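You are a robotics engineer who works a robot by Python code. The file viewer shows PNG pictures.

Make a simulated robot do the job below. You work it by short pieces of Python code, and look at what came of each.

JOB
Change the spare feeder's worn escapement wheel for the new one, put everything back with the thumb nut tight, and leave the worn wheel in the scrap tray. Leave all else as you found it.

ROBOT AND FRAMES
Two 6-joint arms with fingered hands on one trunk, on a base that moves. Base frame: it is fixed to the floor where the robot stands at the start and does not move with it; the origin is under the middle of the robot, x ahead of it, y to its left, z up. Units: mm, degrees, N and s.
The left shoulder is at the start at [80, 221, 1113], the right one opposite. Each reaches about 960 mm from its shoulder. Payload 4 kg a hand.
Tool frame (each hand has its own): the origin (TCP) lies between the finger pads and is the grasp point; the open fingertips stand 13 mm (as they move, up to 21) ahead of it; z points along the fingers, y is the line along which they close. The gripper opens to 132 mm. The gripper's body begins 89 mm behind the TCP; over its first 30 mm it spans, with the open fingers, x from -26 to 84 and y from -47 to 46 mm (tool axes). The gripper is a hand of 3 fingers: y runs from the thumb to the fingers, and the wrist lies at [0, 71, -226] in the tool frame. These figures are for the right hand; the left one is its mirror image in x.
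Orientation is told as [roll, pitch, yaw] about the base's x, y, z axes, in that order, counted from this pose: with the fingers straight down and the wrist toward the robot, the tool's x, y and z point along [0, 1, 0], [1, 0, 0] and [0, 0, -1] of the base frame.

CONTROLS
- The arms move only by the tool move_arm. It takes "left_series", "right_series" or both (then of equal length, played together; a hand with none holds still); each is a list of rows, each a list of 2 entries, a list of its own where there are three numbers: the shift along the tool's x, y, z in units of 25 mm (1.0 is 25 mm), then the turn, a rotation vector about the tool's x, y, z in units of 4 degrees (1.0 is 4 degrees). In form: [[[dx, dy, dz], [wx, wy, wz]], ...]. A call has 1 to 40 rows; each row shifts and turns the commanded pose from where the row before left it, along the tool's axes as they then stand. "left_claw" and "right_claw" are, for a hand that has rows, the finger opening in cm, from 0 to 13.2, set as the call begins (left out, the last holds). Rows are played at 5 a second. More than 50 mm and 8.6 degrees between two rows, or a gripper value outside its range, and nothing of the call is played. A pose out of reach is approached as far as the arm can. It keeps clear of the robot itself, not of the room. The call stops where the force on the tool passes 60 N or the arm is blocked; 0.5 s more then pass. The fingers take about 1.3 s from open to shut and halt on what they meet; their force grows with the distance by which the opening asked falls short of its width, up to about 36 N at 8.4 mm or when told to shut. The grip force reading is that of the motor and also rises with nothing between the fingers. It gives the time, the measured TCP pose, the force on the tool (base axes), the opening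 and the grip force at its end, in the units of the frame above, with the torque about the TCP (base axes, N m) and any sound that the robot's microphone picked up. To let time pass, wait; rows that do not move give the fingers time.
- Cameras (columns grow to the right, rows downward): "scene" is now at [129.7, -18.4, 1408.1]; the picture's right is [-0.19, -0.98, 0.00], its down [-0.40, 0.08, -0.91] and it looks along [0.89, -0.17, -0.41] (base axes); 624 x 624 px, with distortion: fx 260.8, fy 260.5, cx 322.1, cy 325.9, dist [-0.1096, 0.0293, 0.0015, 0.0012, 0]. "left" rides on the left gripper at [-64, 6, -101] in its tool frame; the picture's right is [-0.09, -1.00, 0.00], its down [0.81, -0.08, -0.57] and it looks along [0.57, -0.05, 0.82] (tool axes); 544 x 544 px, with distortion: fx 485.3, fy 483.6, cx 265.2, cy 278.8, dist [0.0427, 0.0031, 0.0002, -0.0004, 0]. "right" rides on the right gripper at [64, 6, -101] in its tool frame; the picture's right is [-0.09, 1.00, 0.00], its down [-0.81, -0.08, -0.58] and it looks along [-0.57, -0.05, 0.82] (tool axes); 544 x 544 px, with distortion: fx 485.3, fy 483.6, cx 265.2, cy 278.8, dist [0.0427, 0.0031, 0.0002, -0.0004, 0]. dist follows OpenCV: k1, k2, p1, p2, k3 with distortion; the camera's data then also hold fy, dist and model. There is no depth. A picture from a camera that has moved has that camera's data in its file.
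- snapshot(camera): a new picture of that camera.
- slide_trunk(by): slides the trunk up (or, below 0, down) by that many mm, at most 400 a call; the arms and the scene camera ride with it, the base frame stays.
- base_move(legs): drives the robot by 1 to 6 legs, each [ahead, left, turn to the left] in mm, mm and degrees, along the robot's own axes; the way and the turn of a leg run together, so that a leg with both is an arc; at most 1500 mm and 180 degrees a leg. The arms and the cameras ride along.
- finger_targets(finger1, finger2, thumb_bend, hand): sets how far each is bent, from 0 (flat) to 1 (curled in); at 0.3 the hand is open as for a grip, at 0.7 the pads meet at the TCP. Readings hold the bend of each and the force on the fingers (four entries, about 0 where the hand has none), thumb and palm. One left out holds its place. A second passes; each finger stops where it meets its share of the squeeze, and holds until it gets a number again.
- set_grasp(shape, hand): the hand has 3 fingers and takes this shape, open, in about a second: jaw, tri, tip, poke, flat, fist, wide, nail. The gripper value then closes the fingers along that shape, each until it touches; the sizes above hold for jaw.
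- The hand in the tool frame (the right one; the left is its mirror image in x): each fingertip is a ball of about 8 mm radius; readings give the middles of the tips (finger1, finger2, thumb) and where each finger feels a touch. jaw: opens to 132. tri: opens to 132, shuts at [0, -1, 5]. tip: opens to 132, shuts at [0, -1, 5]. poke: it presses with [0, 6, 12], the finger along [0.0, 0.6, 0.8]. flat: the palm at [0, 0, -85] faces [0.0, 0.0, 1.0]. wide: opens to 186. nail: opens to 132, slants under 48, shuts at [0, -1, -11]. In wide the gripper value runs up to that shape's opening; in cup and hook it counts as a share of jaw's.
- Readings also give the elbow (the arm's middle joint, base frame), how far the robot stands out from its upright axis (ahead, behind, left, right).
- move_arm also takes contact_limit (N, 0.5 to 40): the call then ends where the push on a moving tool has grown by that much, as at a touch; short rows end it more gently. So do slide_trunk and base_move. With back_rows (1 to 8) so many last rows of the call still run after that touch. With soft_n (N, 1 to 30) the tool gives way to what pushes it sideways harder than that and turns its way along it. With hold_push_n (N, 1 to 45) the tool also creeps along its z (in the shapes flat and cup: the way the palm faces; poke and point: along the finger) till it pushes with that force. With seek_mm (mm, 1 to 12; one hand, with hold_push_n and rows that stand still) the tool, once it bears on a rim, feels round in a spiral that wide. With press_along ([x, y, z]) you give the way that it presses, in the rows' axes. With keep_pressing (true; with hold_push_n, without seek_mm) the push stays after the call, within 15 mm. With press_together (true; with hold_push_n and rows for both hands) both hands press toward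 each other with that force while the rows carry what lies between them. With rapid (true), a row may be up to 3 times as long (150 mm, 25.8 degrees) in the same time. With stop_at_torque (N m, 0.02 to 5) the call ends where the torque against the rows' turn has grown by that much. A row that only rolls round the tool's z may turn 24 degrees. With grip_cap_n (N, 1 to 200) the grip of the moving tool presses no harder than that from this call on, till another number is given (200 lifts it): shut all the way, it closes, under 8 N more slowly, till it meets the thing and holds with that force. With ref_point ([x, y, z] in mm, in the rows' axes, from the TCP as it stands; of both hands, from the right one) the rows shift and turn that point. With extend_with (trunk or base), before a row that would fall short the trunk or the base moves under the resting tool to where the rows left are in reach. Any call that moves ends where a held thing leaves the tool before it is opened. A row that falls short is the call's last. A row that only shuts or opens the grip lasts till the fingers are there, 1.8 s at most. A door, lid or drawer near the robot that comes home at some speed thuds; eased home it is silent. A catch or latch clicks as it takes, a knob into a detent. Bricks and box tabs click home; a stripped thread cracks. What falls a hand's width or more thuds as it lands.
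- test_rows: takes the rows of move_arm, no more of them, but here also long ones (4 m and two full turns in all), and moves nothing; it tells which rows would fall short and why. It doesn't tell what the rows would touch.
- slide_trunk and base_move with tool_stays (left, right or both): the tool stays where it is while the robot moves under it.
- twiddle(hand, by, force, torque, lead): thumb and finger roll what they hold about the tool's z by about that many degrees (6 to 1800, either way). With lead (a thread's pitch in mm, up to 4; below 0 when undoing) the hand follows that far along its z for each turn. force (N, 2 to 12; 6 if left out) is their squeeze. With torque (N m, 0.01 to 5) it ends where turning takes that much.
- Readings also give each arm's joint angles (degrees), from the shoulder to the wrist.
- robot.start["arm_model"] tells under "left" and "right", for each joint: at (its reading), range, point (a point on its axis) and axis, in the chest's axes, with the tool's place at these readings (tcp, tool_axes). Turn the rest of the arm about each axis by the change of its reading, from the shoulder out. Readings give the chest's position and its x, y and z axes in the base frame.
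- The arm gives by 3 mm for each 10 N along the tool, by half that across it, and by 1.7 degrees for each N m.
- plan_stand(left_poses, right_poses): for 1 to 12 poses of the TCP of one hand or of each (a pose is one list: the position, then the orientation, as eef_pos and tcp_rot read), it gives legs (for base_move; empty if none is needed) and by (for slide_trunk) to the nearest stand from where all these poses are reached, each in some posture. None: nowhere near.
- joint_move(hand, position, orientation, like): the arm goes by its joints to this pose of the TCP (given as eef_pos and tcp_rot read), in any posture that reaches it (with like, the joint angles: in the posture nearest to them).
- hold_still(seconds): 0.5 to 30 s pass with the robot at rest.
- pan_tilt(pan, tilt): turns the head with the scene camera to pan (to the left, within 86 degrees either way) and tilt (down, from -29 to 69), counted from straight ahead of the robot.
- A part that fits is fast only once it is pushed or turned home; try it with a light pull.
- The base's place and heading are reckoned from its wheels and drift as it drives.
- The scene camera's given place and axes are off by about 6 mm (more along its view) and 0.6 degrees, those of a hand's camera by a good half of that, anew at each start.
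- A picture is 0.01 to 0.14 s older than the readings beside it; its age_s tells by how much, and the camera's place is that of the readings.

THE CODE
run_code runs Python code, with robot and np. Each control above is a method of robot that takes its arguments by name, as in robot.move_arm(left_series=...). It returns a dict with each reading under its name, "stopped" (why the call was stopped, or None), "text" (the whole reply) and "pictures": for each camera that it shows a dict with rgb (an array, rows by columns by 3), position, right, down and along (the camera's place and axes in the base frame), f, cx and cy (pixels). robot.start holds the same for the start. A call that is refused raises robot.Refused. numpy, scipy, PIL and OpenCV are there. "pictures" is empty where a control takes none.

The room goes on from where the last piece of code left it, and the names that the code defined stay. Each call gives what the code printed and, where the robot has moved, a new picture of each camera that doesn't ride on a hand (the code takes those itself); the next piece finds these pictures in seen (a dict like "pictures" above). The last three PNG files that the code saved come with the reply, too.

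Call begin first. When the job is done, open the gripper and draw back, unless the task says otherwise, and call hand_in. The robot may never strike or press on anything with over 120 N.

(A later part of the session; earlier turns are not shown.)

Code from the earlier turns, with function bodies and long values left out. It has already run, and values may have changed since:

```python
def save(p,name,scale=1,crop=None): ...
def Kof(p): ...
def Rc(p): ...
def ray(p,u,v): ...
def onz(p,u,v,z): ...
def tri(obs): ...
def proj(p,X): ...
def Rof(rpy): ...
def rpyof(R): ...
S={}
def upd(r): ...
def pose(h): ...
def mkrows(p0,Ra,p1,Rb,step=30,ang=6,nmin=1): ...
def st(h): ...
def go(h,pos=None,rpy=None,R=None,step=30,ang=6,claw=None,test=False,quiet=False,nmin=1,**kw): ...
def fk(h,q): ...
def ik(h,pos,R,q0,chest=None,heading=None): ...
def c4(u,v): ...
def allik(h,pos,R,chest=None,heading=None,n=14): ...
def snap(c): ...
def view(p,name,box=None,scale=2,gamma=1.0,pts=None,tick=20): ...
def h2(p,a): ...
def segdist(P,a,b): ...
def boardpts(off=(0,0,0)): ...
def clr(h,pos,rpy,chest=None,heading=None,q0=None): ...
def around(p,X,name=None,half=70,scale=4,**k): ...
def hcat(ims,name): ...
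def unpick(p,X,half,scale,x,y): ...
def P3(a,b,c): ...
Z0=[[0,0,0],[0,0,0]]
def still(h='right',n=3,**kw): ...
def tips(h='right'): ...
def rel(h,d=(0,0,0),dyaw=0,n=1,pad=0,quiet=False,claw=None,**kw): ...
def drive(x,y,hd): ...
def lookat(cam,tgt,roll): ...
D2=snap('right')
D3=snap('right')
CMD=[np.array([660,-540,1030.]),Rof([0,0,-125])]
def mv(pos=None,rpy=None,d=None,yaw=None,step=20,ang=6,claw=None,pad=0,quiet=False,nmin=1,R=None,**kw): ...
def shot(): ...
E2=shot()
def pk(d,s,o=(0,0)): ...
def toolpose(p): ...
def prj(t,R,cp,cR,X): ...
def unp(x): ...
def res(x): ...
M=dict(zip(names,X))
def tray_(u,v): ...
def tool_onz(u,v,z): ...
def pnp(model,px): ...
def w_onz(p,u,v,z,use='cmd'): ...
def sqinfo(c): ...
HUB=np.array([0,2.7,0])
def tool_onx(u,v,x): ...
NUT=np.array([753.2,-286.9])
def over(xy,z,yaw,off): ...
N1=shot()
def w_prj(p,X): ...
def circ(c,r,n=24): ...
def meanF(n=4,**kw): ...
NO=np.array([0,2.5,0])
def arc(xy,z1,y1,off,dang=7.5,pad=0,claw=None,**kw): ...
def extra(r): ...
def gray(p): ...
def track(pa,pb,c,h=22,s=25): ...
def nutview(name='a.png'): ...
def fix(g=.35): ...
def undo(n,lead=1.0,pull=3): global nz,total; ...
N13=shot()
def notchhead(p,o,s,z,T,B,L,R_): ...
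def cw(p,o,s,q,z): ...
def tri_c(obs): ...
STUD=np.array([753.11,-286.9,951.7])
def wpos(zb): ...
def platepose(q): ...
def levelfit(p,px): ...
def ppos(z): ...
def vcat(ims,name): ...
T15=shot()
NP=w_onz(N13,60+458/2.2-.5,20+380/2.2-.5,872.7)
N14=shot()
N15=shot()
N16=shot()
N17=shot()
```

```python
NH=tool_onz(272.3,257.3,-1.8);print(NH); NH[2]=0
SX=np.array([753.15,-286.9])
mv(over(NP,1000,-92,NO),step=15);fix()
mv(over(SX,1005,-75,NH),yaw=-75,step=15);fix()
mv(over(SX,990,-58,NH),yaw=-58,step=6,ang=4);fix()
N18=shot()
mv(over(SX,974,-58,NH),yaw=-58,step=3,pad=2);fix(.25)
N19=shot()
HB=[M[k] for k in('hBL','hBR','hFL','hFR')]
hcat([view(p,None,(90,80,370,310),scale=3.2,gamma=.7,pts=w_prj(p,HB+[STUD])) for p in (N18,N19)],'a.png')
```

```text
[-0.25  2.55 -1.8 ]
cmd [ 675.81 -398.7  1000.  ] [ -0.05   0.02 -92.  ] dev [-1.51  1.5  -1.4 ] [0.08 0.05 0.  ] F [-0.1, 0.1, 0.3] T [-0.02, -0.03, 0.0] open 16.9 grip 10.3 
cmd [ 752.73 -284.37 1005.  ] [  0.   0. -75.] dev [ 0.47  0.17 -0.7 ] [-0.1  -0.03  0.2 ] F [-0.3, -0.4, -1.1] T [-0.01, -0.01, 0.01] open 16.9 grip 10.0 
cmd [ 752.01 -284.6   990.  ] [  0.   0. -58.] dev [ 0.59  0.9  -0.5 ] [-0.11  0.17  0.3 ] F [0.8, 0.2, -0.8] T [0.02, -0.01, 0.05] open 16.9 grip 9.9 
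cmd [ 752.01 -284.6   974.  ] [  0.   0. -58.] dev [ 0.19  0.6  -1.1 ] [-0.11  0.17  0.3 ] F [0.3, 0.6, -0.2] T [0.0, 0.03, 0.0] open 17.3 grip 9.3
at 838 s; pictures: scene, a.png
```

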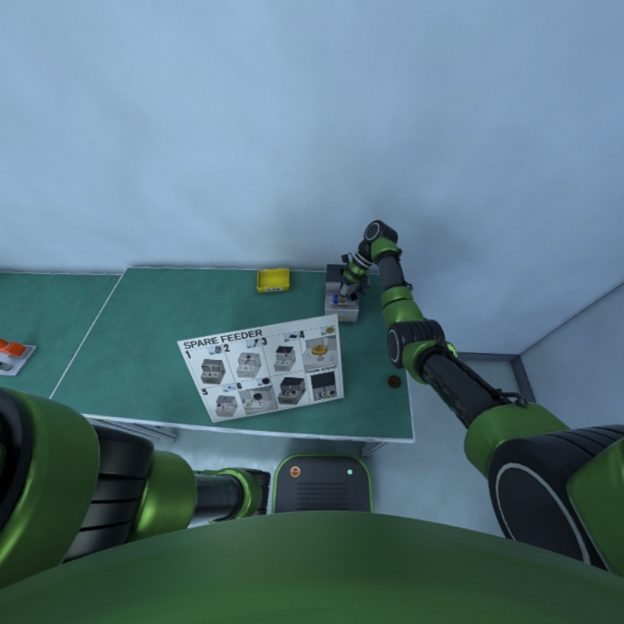

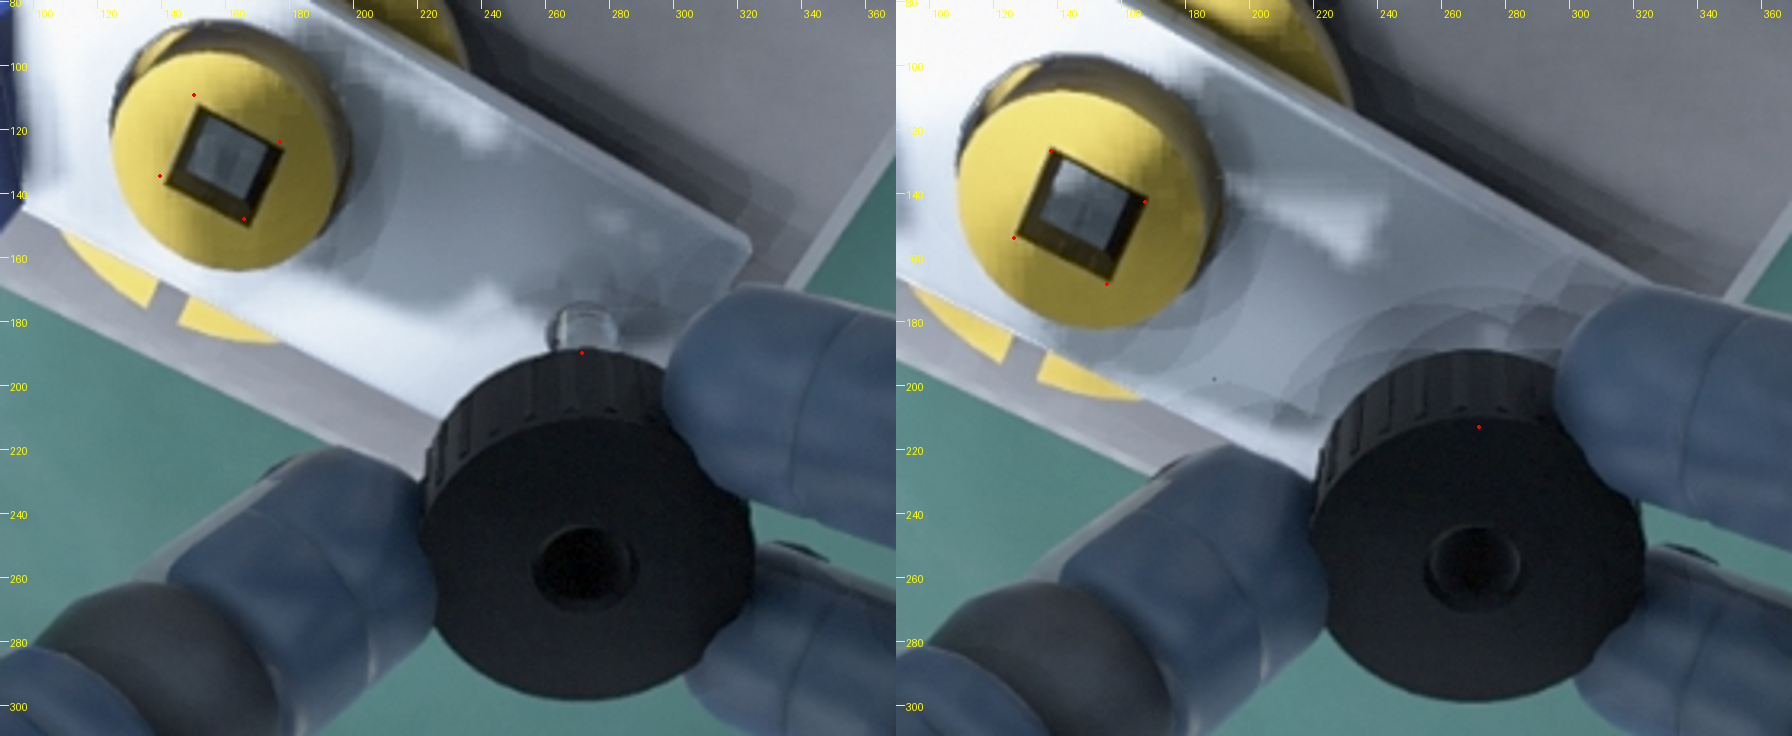

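```python
r=mv(over(SX,965,-58,NH),yaw=-58,step=.5,contact_limit=3); print(meanF(3),extra(r))
N20=shot()
view(N20,'a.png',(90,80,370,310),scale=3.6,gamma=.6,pts=w_prj(N20,np.vstack([HB,circ([*SX,970.7],13)])))
```

```text
cmd [ 752.03 -284.54  968.59] [ -0.01  -0.   -57.98] dev [-1.03 -0.46  0.01] [-0.13  0.02  0.08] F [3.2, -1.1, -0.4] T [0.01, -0.01, 0.0] open 17.4 grip 10.0 STOP stopped in row 13 (right hand): the force on the tool changed by as mu
[ 3.51 -0.93 -0.48] ["stopped in row 13 (right hand): the force on the tool changed by as much as was asked; the commanded pose now lies on the row's line, as far along as the tool got"]
at 842 s; pictures: scene, a.png
```

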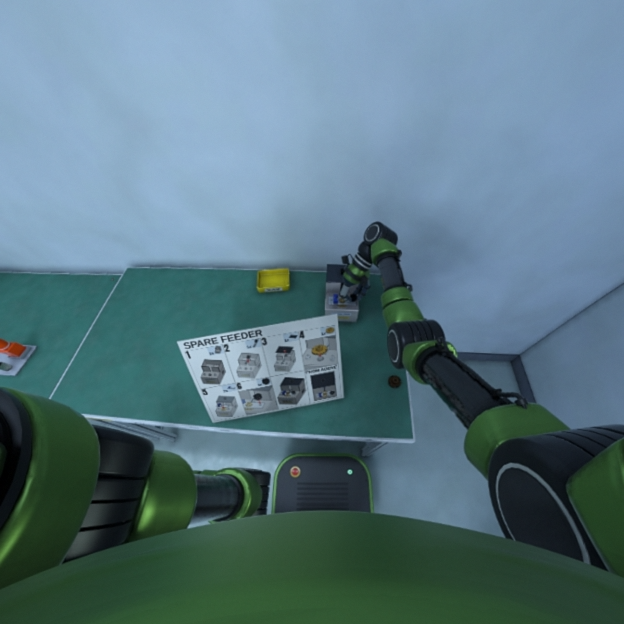

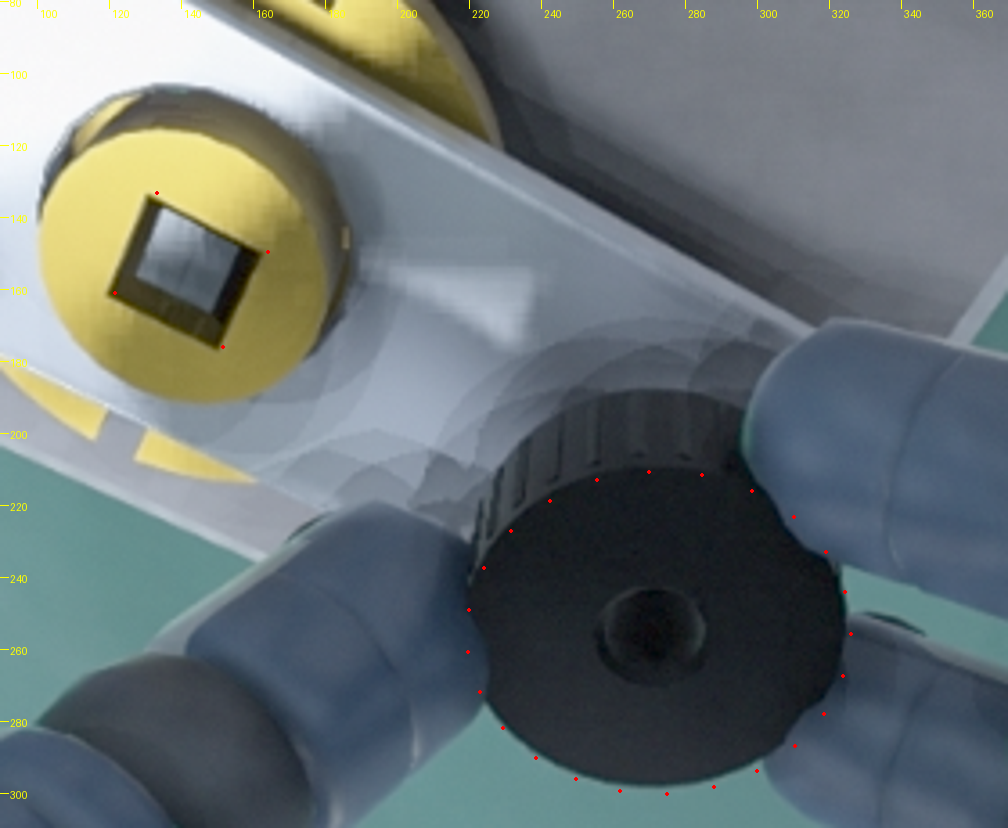

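```python
mv(d=(.5,-.1,-1.2),pad=3,quiet=True);print(S['right_mean force'],S['right_eef_pos'])
CMD[0][:2]=over(SX,0,-58,NH)[:2]
z=CMD[0][2]
for y in (-70,-85,-100,-115,-130,-138):
    z-=.05
    r=arc(SX,z,y,NH,dang=5,pad=2,stop_at_torque=.15);print(y,S['right_ft_force'],S['right_torque'],S['right_eef_pos'],S['right_opening'],extra(r))
    if r['stopped']:break
F0=meanF(3)
mv(d=(0,0,4),pad=4,quiet=True,nmin=3);print('pull',F0,S['right_mean force'],S['right_eef_pos'])
N21=shot()
mv(d=(0,0,-3),quiet=True,nmin=2)
view(N21,'a.png',(90,130,420,400),scale=3.2,gamma=.6,pts=w_prj(N21,np.vstack([HB,circ([*SX,970.5],13)])))
```

```text
[1.52, -1.16, 0.37] [751.2, -284.9, 968.5]
-70 [0.8, -0.7, -1.4] [-0.01, 0.04, 0.01] [752.0, -284.1, 968.5] 17.4 []
-85 [0.0, -1.1, -2.6] [-0.02, -0.02, 0.03] [752.7, -284.8, 969.2] 17.4 []
-100 [0.2, -1.3, -0.8] [0.01, -0.03, 0.01] [752.9, -285.0, 967.7] 17.4 []
-115 [0.5, -1.6, -0.6] [0.01, 0.0, 0.04] [754.6, -285.8, 968.5] 17.4 []
-130 [0.3, -1.1, -3.5] [-0.01, 0.0, 0.01] [755.1, -286.1, 968.8] 17.4 []
-138 [-0.8, -2.1, -0.6] [0.0, 0.03, 0.04] [755.1, -285.2, 968.0] 17.7 []
pull [-1.81 -2.2  -1.07] [-0.87, -0.62, -9.08] [755.4, -285.5, 968.4]
at 853 s; pictures: scene, a.png
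```

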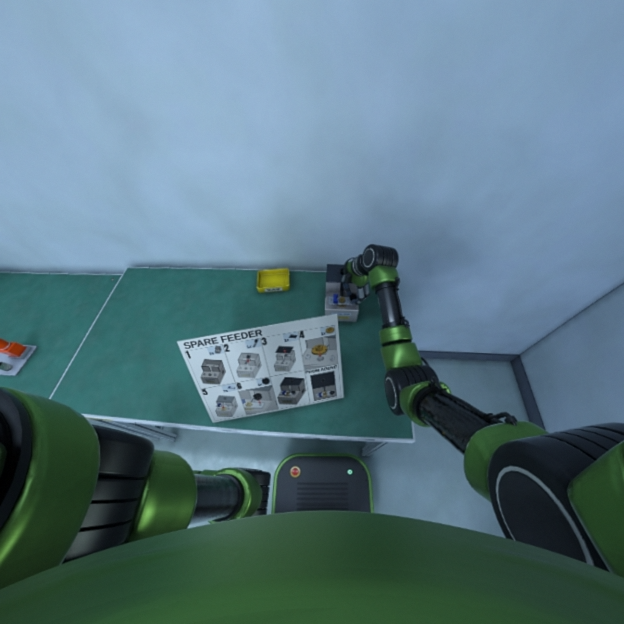

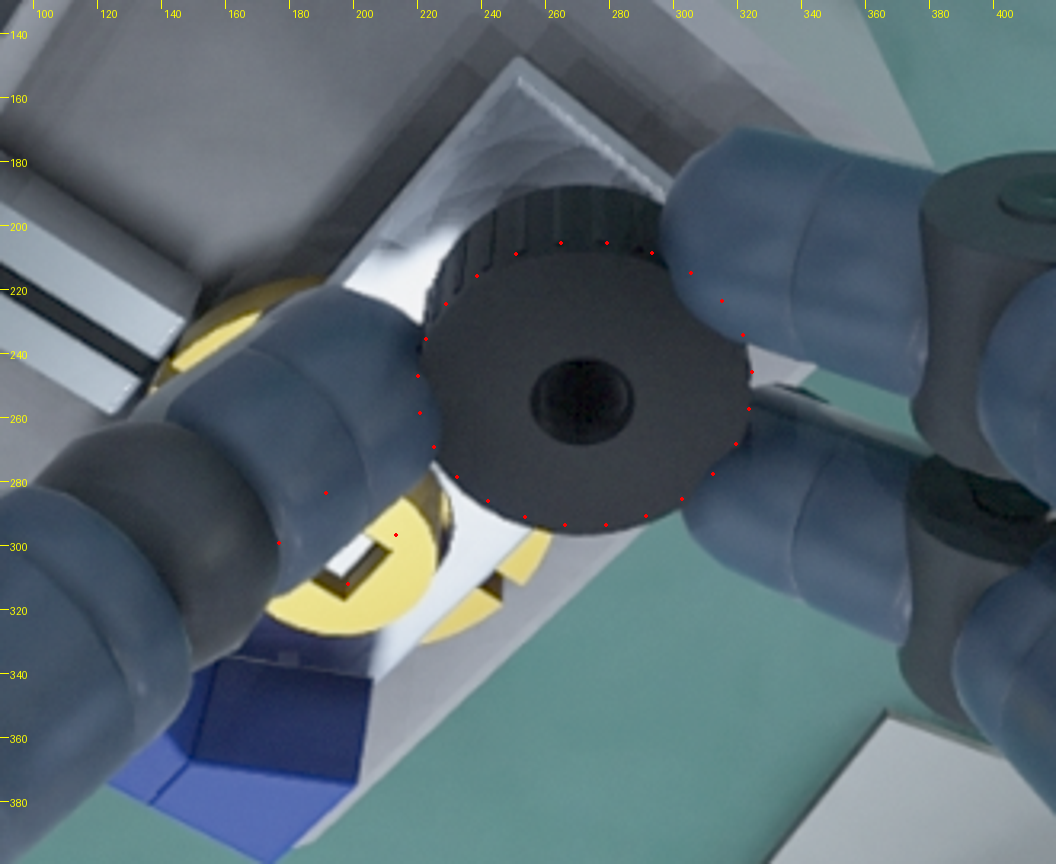

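```python
nz=969.2; done=80
still(n=5,right_claw=2.9); fix(.6)
def doup(n,cap=12,lim=.15):
    global nz,done
    for i in range(n):
        still(n=4,right_claw=2.9)
        arc(SX,nz,-92,NO);d1=fix()
        arc(SX,nz,-62,NO);d2=fix()
        still(n=6,right_claw=0,grip_cap_n=cap)
        nz-=1/6
        r=arc(SX,nz,-122,NO,pad=2,stop_at_torque=lim); done+=-62-rpyof(CMD[1])[2]
        print(round(done),'z %.2f'%nz,d1,d2,'T',S['right_torque'][2],'F',S['right_ft_force'],'zread',S['right_eef_pos'][2],'open',S['right_opening'],extra(r))
        if r['stopped'] or S['right_torque'][2]>.1: return True
doup(14);N22=nutview()
```

```text
140 z 969.03 [-0.54  1.    1.7 ] [0.22 0.19 0.9 ] T 0.03 F [2.8, -1.1, 1.7] zread 970.4 open 18.9 []
200 z 968.87 [0.26 0.8  0.17] [ 0.42  0.39 -0.13] T 0.02 F [1.5, -1.9, 0.6] zread 968.9 open 16.3 []
260 z 968.70 [ 0.26  0.6  -0.67] [0.32 1.59 0.03] T 0.04 F [0.9, 1.8, 0.1] zread 968.7 open 16.5 []
320 z 968.53 [-0.44 -0.1   0.4 ] [ 0.72 -0.51  1.6 ] T 0.02 F [0.0, 0.2, -1.1] zread 968.7 open 18.1 []
380 z 968.37 [-0.44 -1.   -0.43] [ 1.22 -0.01 -1.33] T 0.06 F [2.3, -3.0, -0.4] zread 968.3 open 18.6 []
440 z 968.20 [-1.54  1.6  -0.37] [1.62 0.69 0.33] T 0.01 F [2.9, -2.7, -0.3] zread 967.4 open 17.6 []
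500 z 968.03 [-0.54  0.2   0.1 ] [ 0.22 -0.01  0.2 ] T 0.02 F [3.9, -1.7, 0.0] zread 968.5 open 18.0 []
560 z 967.87 [0.66 0.6  0.57] [-1.68  1.19  0.67] T 0.02 F [0.2, 2.4, 0.1] zread 967.7 open 17.3 []
620 z 967.70 [-0.64 -0.2   0.63] [ 1.02 -0.61  1.93] T 0.03 F [1.6, -1.1, -0.3] zread 967.9 open 17.3 []
680 z 967.53 [-0.64  1.   -1.  ] [ 0.32  0.79 -0.2 ] T 0.02 F [1.3, 1.1, 0.5] zread 967.7 open 18.2 []
740 z 967.37 [ 0.66 -0.7   0.57] [-1.28  0.69  0.37] T 0.07 F [2.3, 1.4, 0.4] zread 967.0 open 19.1 []
800 z 967.20 [-1.94 -0.1   0.73] [0.02 0.39 0.13] T 0.05 F [2.4, -1.2, 0.2] zread 966.6 open 20.0 []
860 z 967.03 [ 0.36 -0.1   0.7 ] [-0.98  0.79  0.5 ] T 0.04 F [1.7, -0.7, -0.1] zread 966.6 open 17.8 []
920 z 966.87 [-0.24  0.1   0.47] [ 0.22 -0.01 -0.63] T 0.05 F [0.5, -2.5, -0.2] zread 965.6 open 17.2 []
at 979 s; pictures: scene, a.png
```

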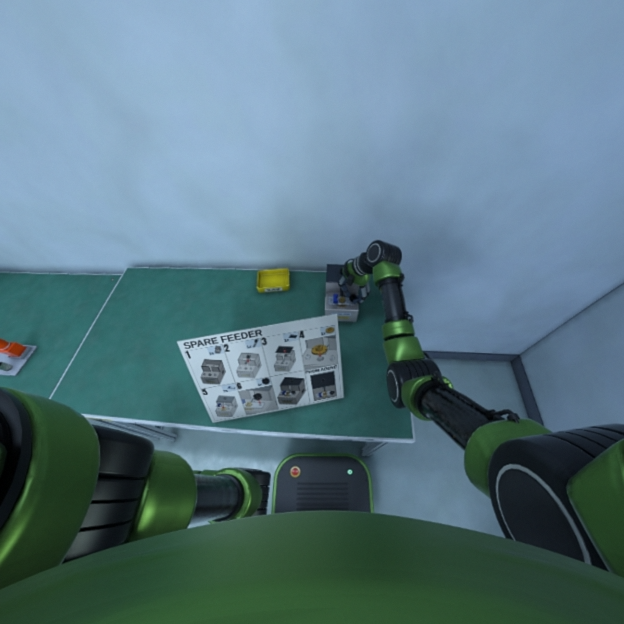

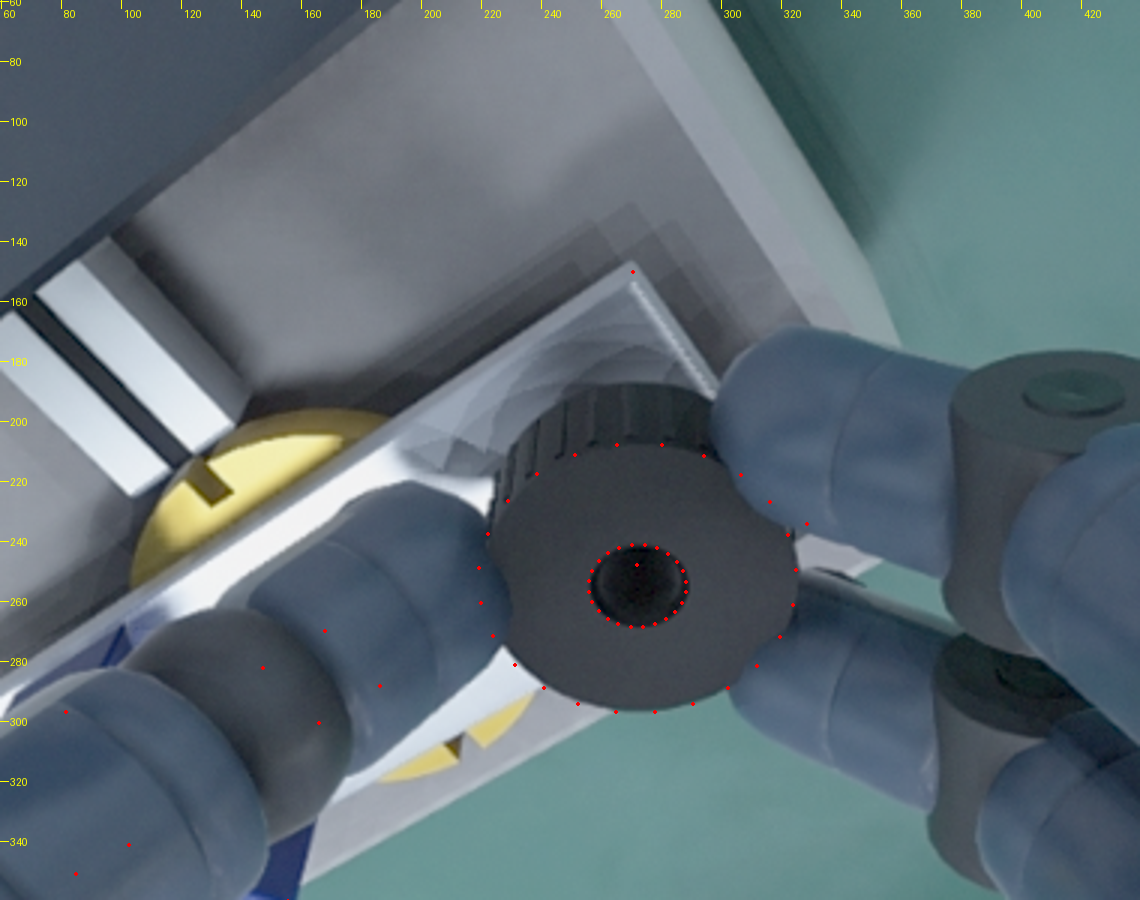

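```python
doup(19);N23=nutview()
```

```text
980 z 966.70 [-0.24  0.9   0.33] [ 0.02  0.99 -0.27] T 0.02 F [3.4, -1.7, -0.5] zread 966.4 open 19.6 []
1040 z 966.53 [1.66 0.7  0.5 ] [ 0.82  0.39 -0.2 ] T 0.03 F [1.6, -1.0, -0.3] zread 967.1 open 18.6 []
1100 z 966.37 [-0.24 -0.4  -0.13] [ 0.02  0.29 -0.03] T 0.02 F [1.1, -3.4, 0.5] zread 966.8 open 19.0 []
1160 z 966.20 [-0.04  0.3   1.43] [ 1.12 -0.41 -0.27] T -0.01 F [1.0, -4.3, 0.0] zread 966.6 open 17.6 []
1220 z 966.03 [0.86 0.5  2.  ] [-0.58  0.49 -1.2 ] T 0.03 F [0.2, 0.3, 0.4] zread 965.4 open 19.3 []
1280 z 965.87 [-0.14  0.4   0.77] [ 0.22 -1.01 -0.53] T 0.03 F [1.0, -3.7, 0.1] zread 966.5 open 18.6 []
1340 z 965.70 [-0.04  0.8   0.53] [-0.48 -0.41 -1.87] T 0.02 F [2.9, 0.0, -1.7] zread 964.6 open 16.8 []
1400 z 965.53 [-0.24 -0.9   0.4 ] [0.32 1.69 0.9 ] T 0.04 F [3.1, 1.4, 1.7] zread 966.6 open 19.0 []
1460 z 965.37 [-0.44  0.3   0.07] [ 0.52  1.29 -0.63] T 0.04 F [3.7, -1.7, -0.2] zread 966.5 open 18.9 []
1520 z 965.20 [-0.04  0.6  -0.87] [-0.68  0.49  0.53] T 0.03 F [1.2, -1.4, 0.2] zread 964.8 open 19.0 []
1580 z 965.03 [-0.44  1.2   1.1 ] [ 0.62 -0.51  0.5 ] T -0.01 F [2.5, -2.5, -0.2] zread 965.1 open 17.5 []
1640 z 964.87 [-0.24  0.1   0.57] [-0.88  0.39 -0.23] T -0.02 F [0.5, 0.9, -2.1] zread 965.0 open 17.0 []
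1700 z 964.70 [0.86 0.4  1.73] [-0.58 -0.01 -0.37] T 0.01 F [2.2, -1.5, 0.1] zread 964.4 open 19.4 []
1760 z 964.53 [-0.14  0.1  -0.  ] [-0.18  0.99 -1.1 ] T 0.04 F [4.0, -1.4, 0.0] zread 964.2 open 19.8 []
1820 z 964.37 [-0.84  0.9   0.67] [ 0.42 -0.71  0.57] T 0.07 F [-1.0, -1.7, 0.6] zread 965.1 open 17.0 []
STOP stopped in row 6 (right hand): the torque grew by the amount asked; the commanded pose is now the measured one -92.5
1850 z 964.20 [-0.04  0.5   0.13] [0.22 0.29 1.83] T 0.05 F [1.3, -0.2, 0.1] zread 963.9 open 18.3 ['stopped in row 6 (right hand): the torque grew by the amount asked; the commanded pose is now the measured one']
at 1119 s; pictures: scene, a.png
```

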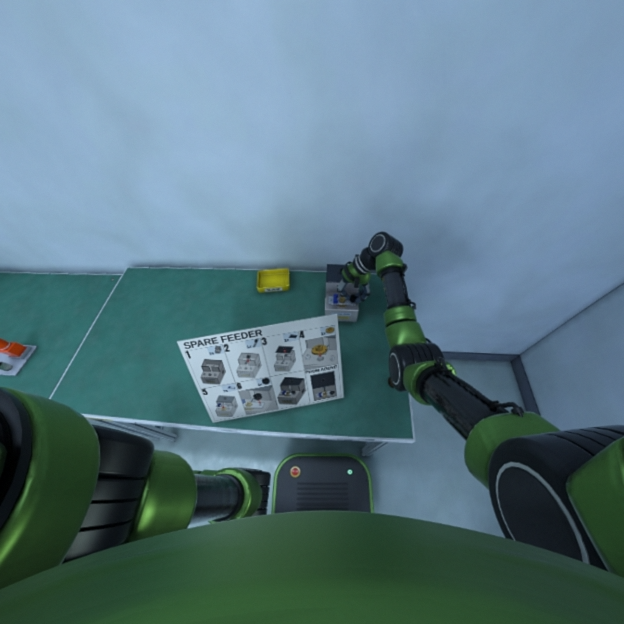

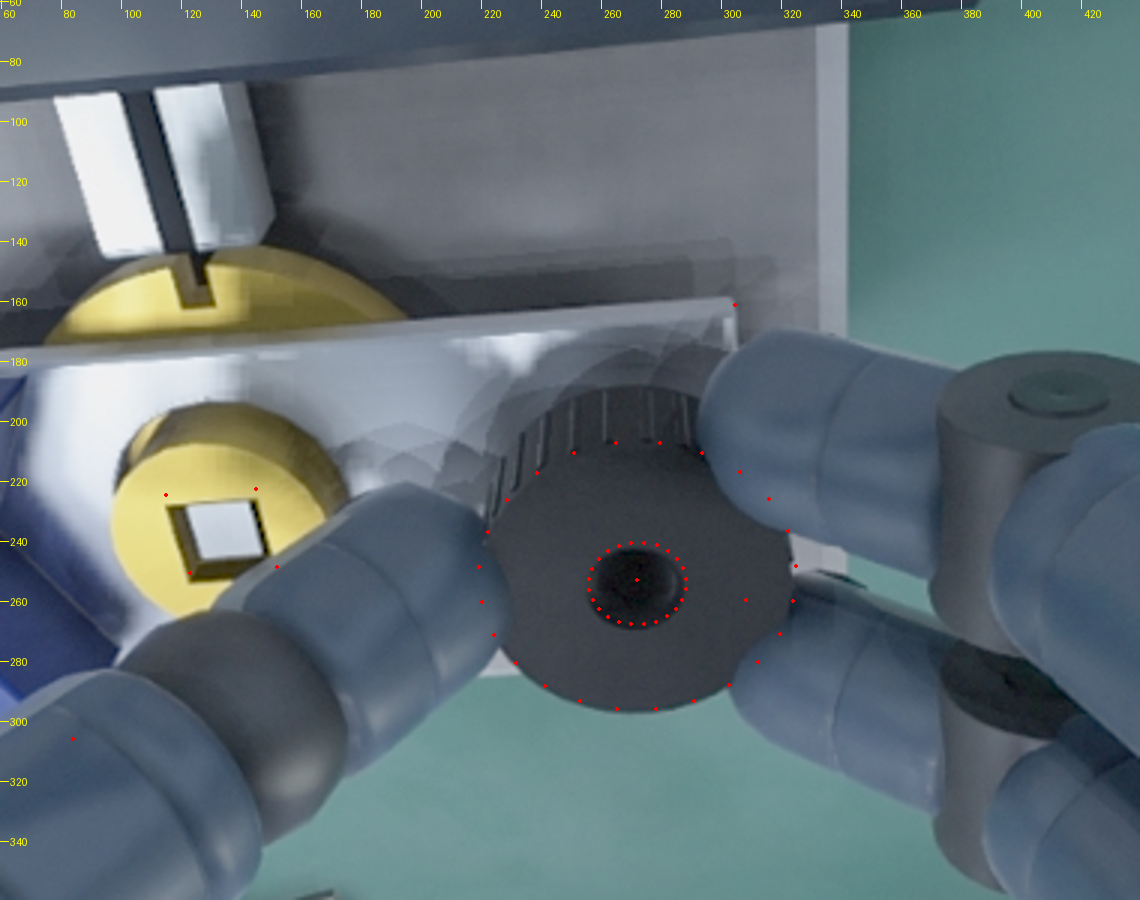

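```python
CMD[0],CMD[1]=pose('right')
nz=963.6
still(n=4,right_claw=2.9)
arc(SX,nz,-80,NO);fix()
arc(SX,nz,-65,NO);fix()
still(n=7,right_claw=0,grip_cap_n=28)
def meanT(n=6):
    T=[]
    for i in range(n): upd(robot.move_arm(right_series=[Z0]));T.append(S['right_torque'][2])
    return np.mean(T)
print('T0',meanT())
K0=shot();y=-65
while y>-122:
    y-=3
    arc(SX,nz,y,NO,dang=1.5);T=meanT(4);print(y,S['right_tcp_rot'][2],'T %.3f'%T,S['right_ft_force'],S['right_opening'])
    if T>.2:break
K1=shot()
hcat([view(p,None,(200,170,345,310),scale=5,gamma=.5,tick=10) for p in (K0,K1)],'a.png')
```

```text
T0 -0.06500000000000002
-68 -67.8 T 0.072 [2.2, 2.1, -0.7] 18.1
-71 -70.8 T 0.160 [2.1, 1.7, -1.4] 18.1
-74 -73.8 T 0.168 [2.6, 1.7, -0.9] 18.0
-77 -76.6 T 0.185 [2.4, 3.0, -0.7] 18.0
-80 -79.7 T 0.190 [-0.4, 1.5, -1.6] 17.8
-83 -82.5 T 0.188 [-0.9, 1.8, -1.0] 17.8
-86 -85.6 T 0.200 [2.3, 2.0, -1.7] 17.8
-89 -88.6 T 0.203 [3.0, 2.4, -1.0] 17.8
at 1144 s; pictures: scene, a.png
```

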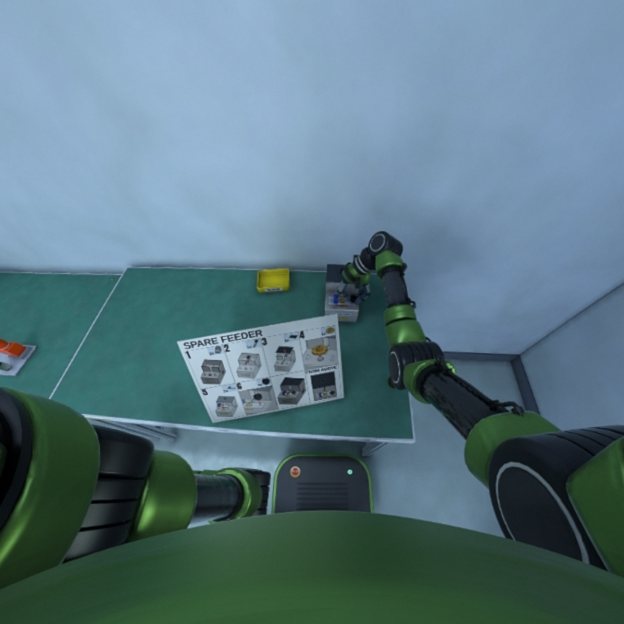

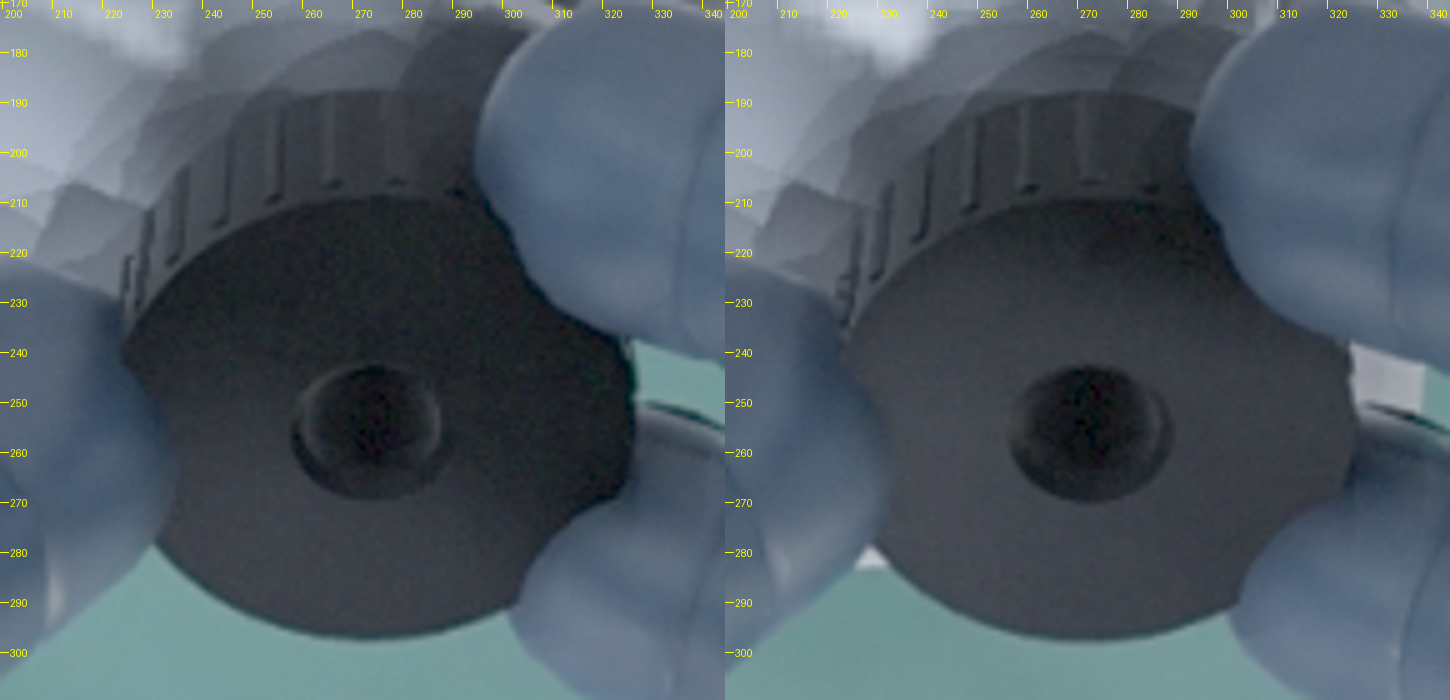

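```python
for k in range(3):
    y-=3
    r=arc(SX,nz,y,NO,dang=1.5);T=meanT(5);print(y,S['right_tcp_rot'][2],'T %.3f'%T,S['right_ft_force'],S['right_opening'],extra(r))
    if T>.24:break
K2=shot()
arc(SX,nz,y+3,NO,dang=1.5);print('T',meanT(4))
still(n=6,right_claw=3.1)
arc(SX,nz,-92,NO);fix()
mv(over(NUT,980,-92,np.array([0,2.2,0])),yaw=-92,step=5,pad=2);fix()
K3=shot()
hcat([view(p,None,(200,170,345,310),scale=5,gamma=.5,tick=10) for p in (K1,K2)],'b.png')
hcat([view(p,None,(90,100,340,280),scale=3.6,gamma=.6) for p in (N1,K3)],'a.png')
```

```text
-92 -91.7 T 0.230 [2.6, 1.5, -2.0] 17.8 []
-95 -94.8 T 0.222 [2.3, 3.0, -1.2] 17.8 []
-98 -97.7 T 0.232 [3.8, 0.4, -2.9] 17.7 []
T 0.0625
cmd [ 753.28 -284.7   980.  ] [  0.   0. -92.] dev [-0.08 -0.9   0.9 ] [ 0.11  0.2  -0.3 ] F [0.7, -0.6, 0.3] T [-0.01, 0.02, 0.01] open 30.5 grip 0.1
at 1158 s; pictures: scene, b.png, a.png
```

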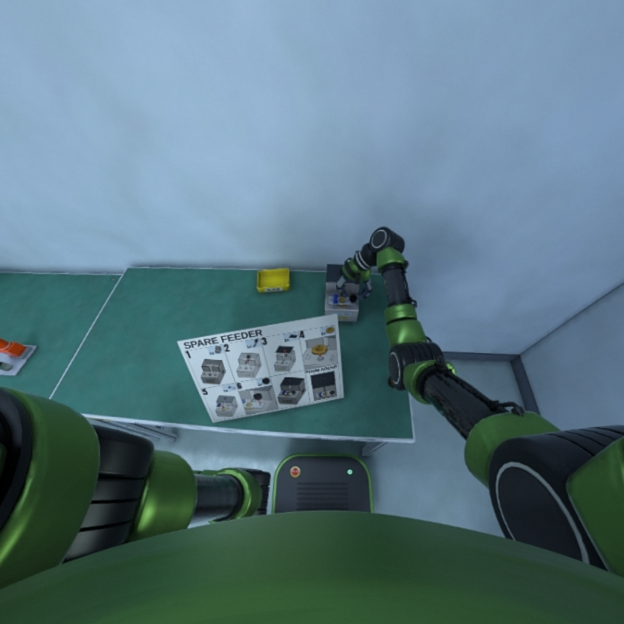

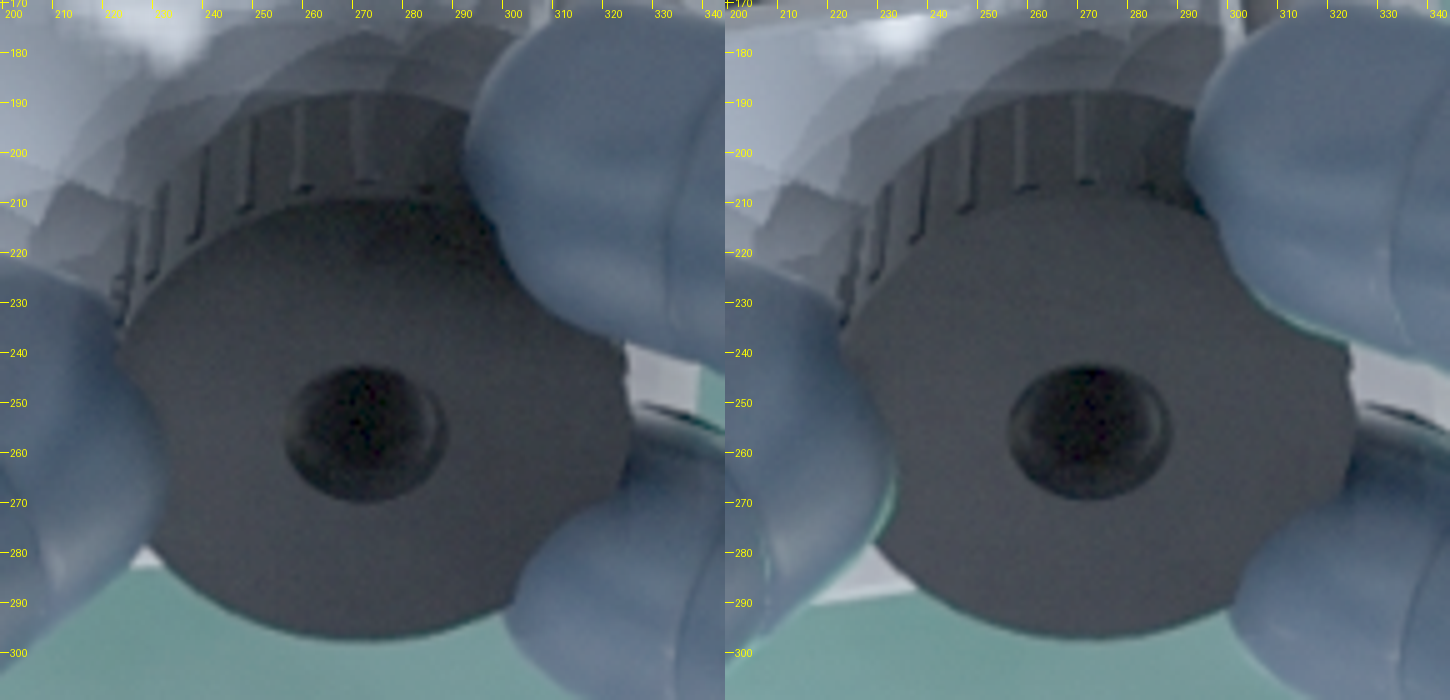

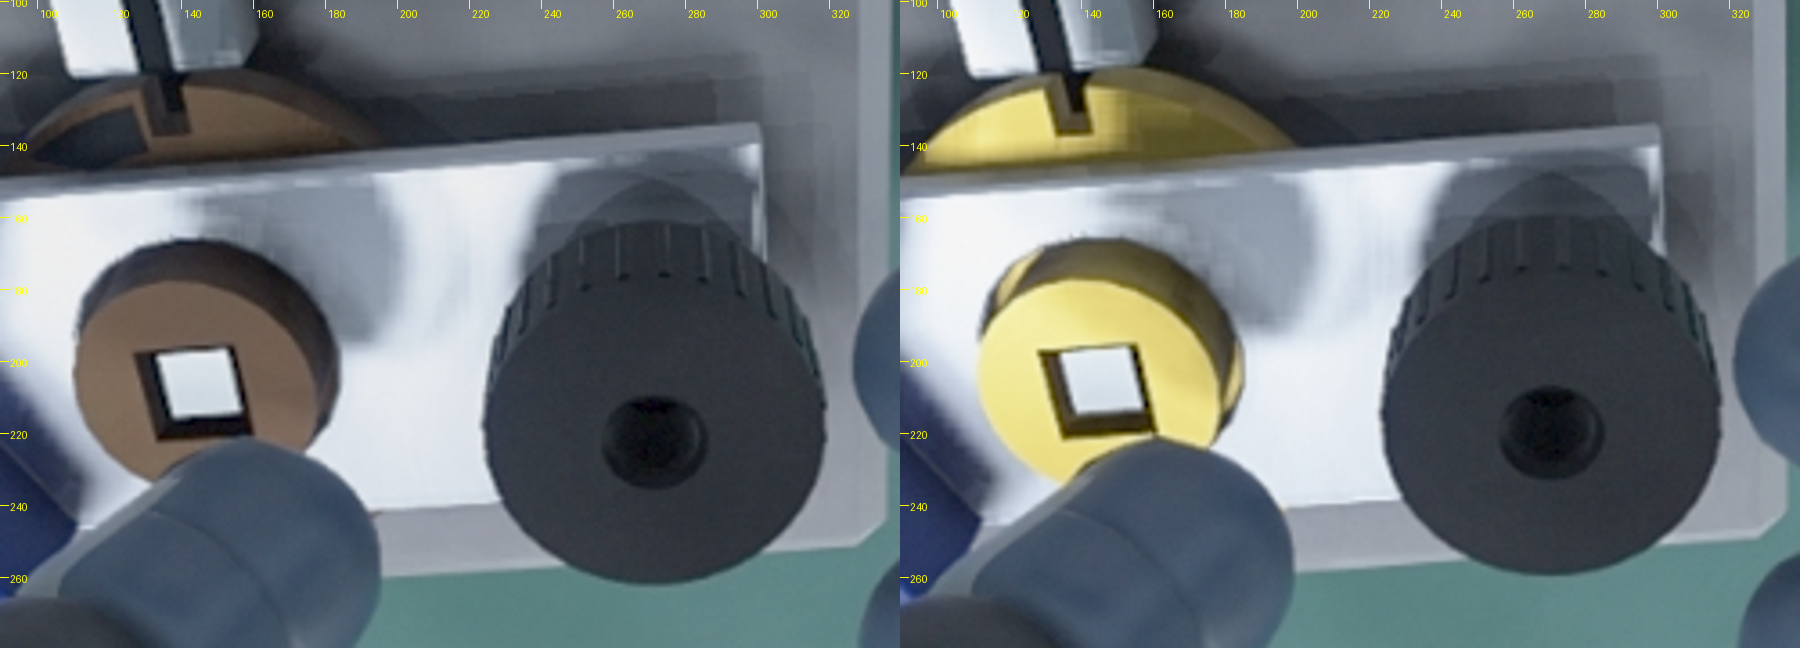

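```python
print('tray BL',tri([h2(D3,(990,955)),h2(D2,(780,778))]),'FR',tri([h2(D3,(900,780)),h2(D2,(757,680))]))
for n,o in (('BR',h2(D3,(770,900))),('FL',h2(D2,(915,740))),('BL',h2(D2,(780,778))),('FR',h2(D3,(900,780)))): print(n,onz(*o,880))
print('back edge',onz(*h2(D3,(1040,984)),852),onz(*h2(D3,(710,850)),852))
WW=w_onz(N14,704/2,1032/2,868.9);print(WW)
mv(d=(0,0,25));mv([690,-350,1000],step=20,claw=5);fix()
mv(over(WW,960,-100,HUB),yaw=-100,step=20);fix()
mv(over(WW,905,-100,HUB),yaw=-100,step=15,pad=2);fix()
print(S['right_joint angles'],S['right_elbow'])
V1=shot();view(V1,'a.png',scale=2,gamma=.7,tick=50,pts=w_prj(V1,circ(WW,10)))
```

```text
tray BL (array([960.98,  88.51, 882.4 ]), [2.26, 2.26]) FR (array([878.89, -41.48, 879.52]), [0.26, 0.26])
BR [976.99 -30.7  880.  ]
FL [873.1   89.57 880.  ]
BL [966.95  93.09 880.  ]
FR [878.69 -42.21 880.  ]
back edge [1004.95  191.81  852.  ] [990.61 -50.07 852.  ]
[ 486.43 -421.01  868.9 ]
cmd [ 753.25 -285.02 1005.31] [ -0.05   0.02 -92.07] dev [-0.05  1.72  0.19] [ 0.08  0.15 -0.13] F [0.2, -0.3, 0.1] T [0.0, 0.03, -0.01] open 30.5 grip 0.2 
cmd [ 690. -350. 1000.] [ -0.05   0.02 -92.07] dev [-1.9 -1.   0.6] [ 0.07 -0.25  0.27] F [0.5, -0.3, -0.3] T [0.0, -0.01, 0.02] open 49.2 grip 0.1 
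cmd [ 486.9  -418.35  960.  ] [   0.    0. -100.] dev [-1.1  -0.05  0.4 ] [ 0.32 -0.46  0.1 ] F [0.3, 0.6, -0.3] T [0.04, 0.0, 0.03] open 49.2 grip 0.1 
cmd [ 486.9  -418.35  905.  ] [   0.    0. -100.] dev [-0.6   1.45 -1.1 ] [ 0.38 -0.17  0.1 ] F [0.8, -0.8, 0.2] T [-0.04, 0.02, 0.01] open 49.2 grip 0.0 
[15.2, -8.2, 0.0, 114.7, 42.0, -105.8, 96.9] [147.3, -395.6, 1069.3]
at 1164 s; pictures: scene, a.png
```

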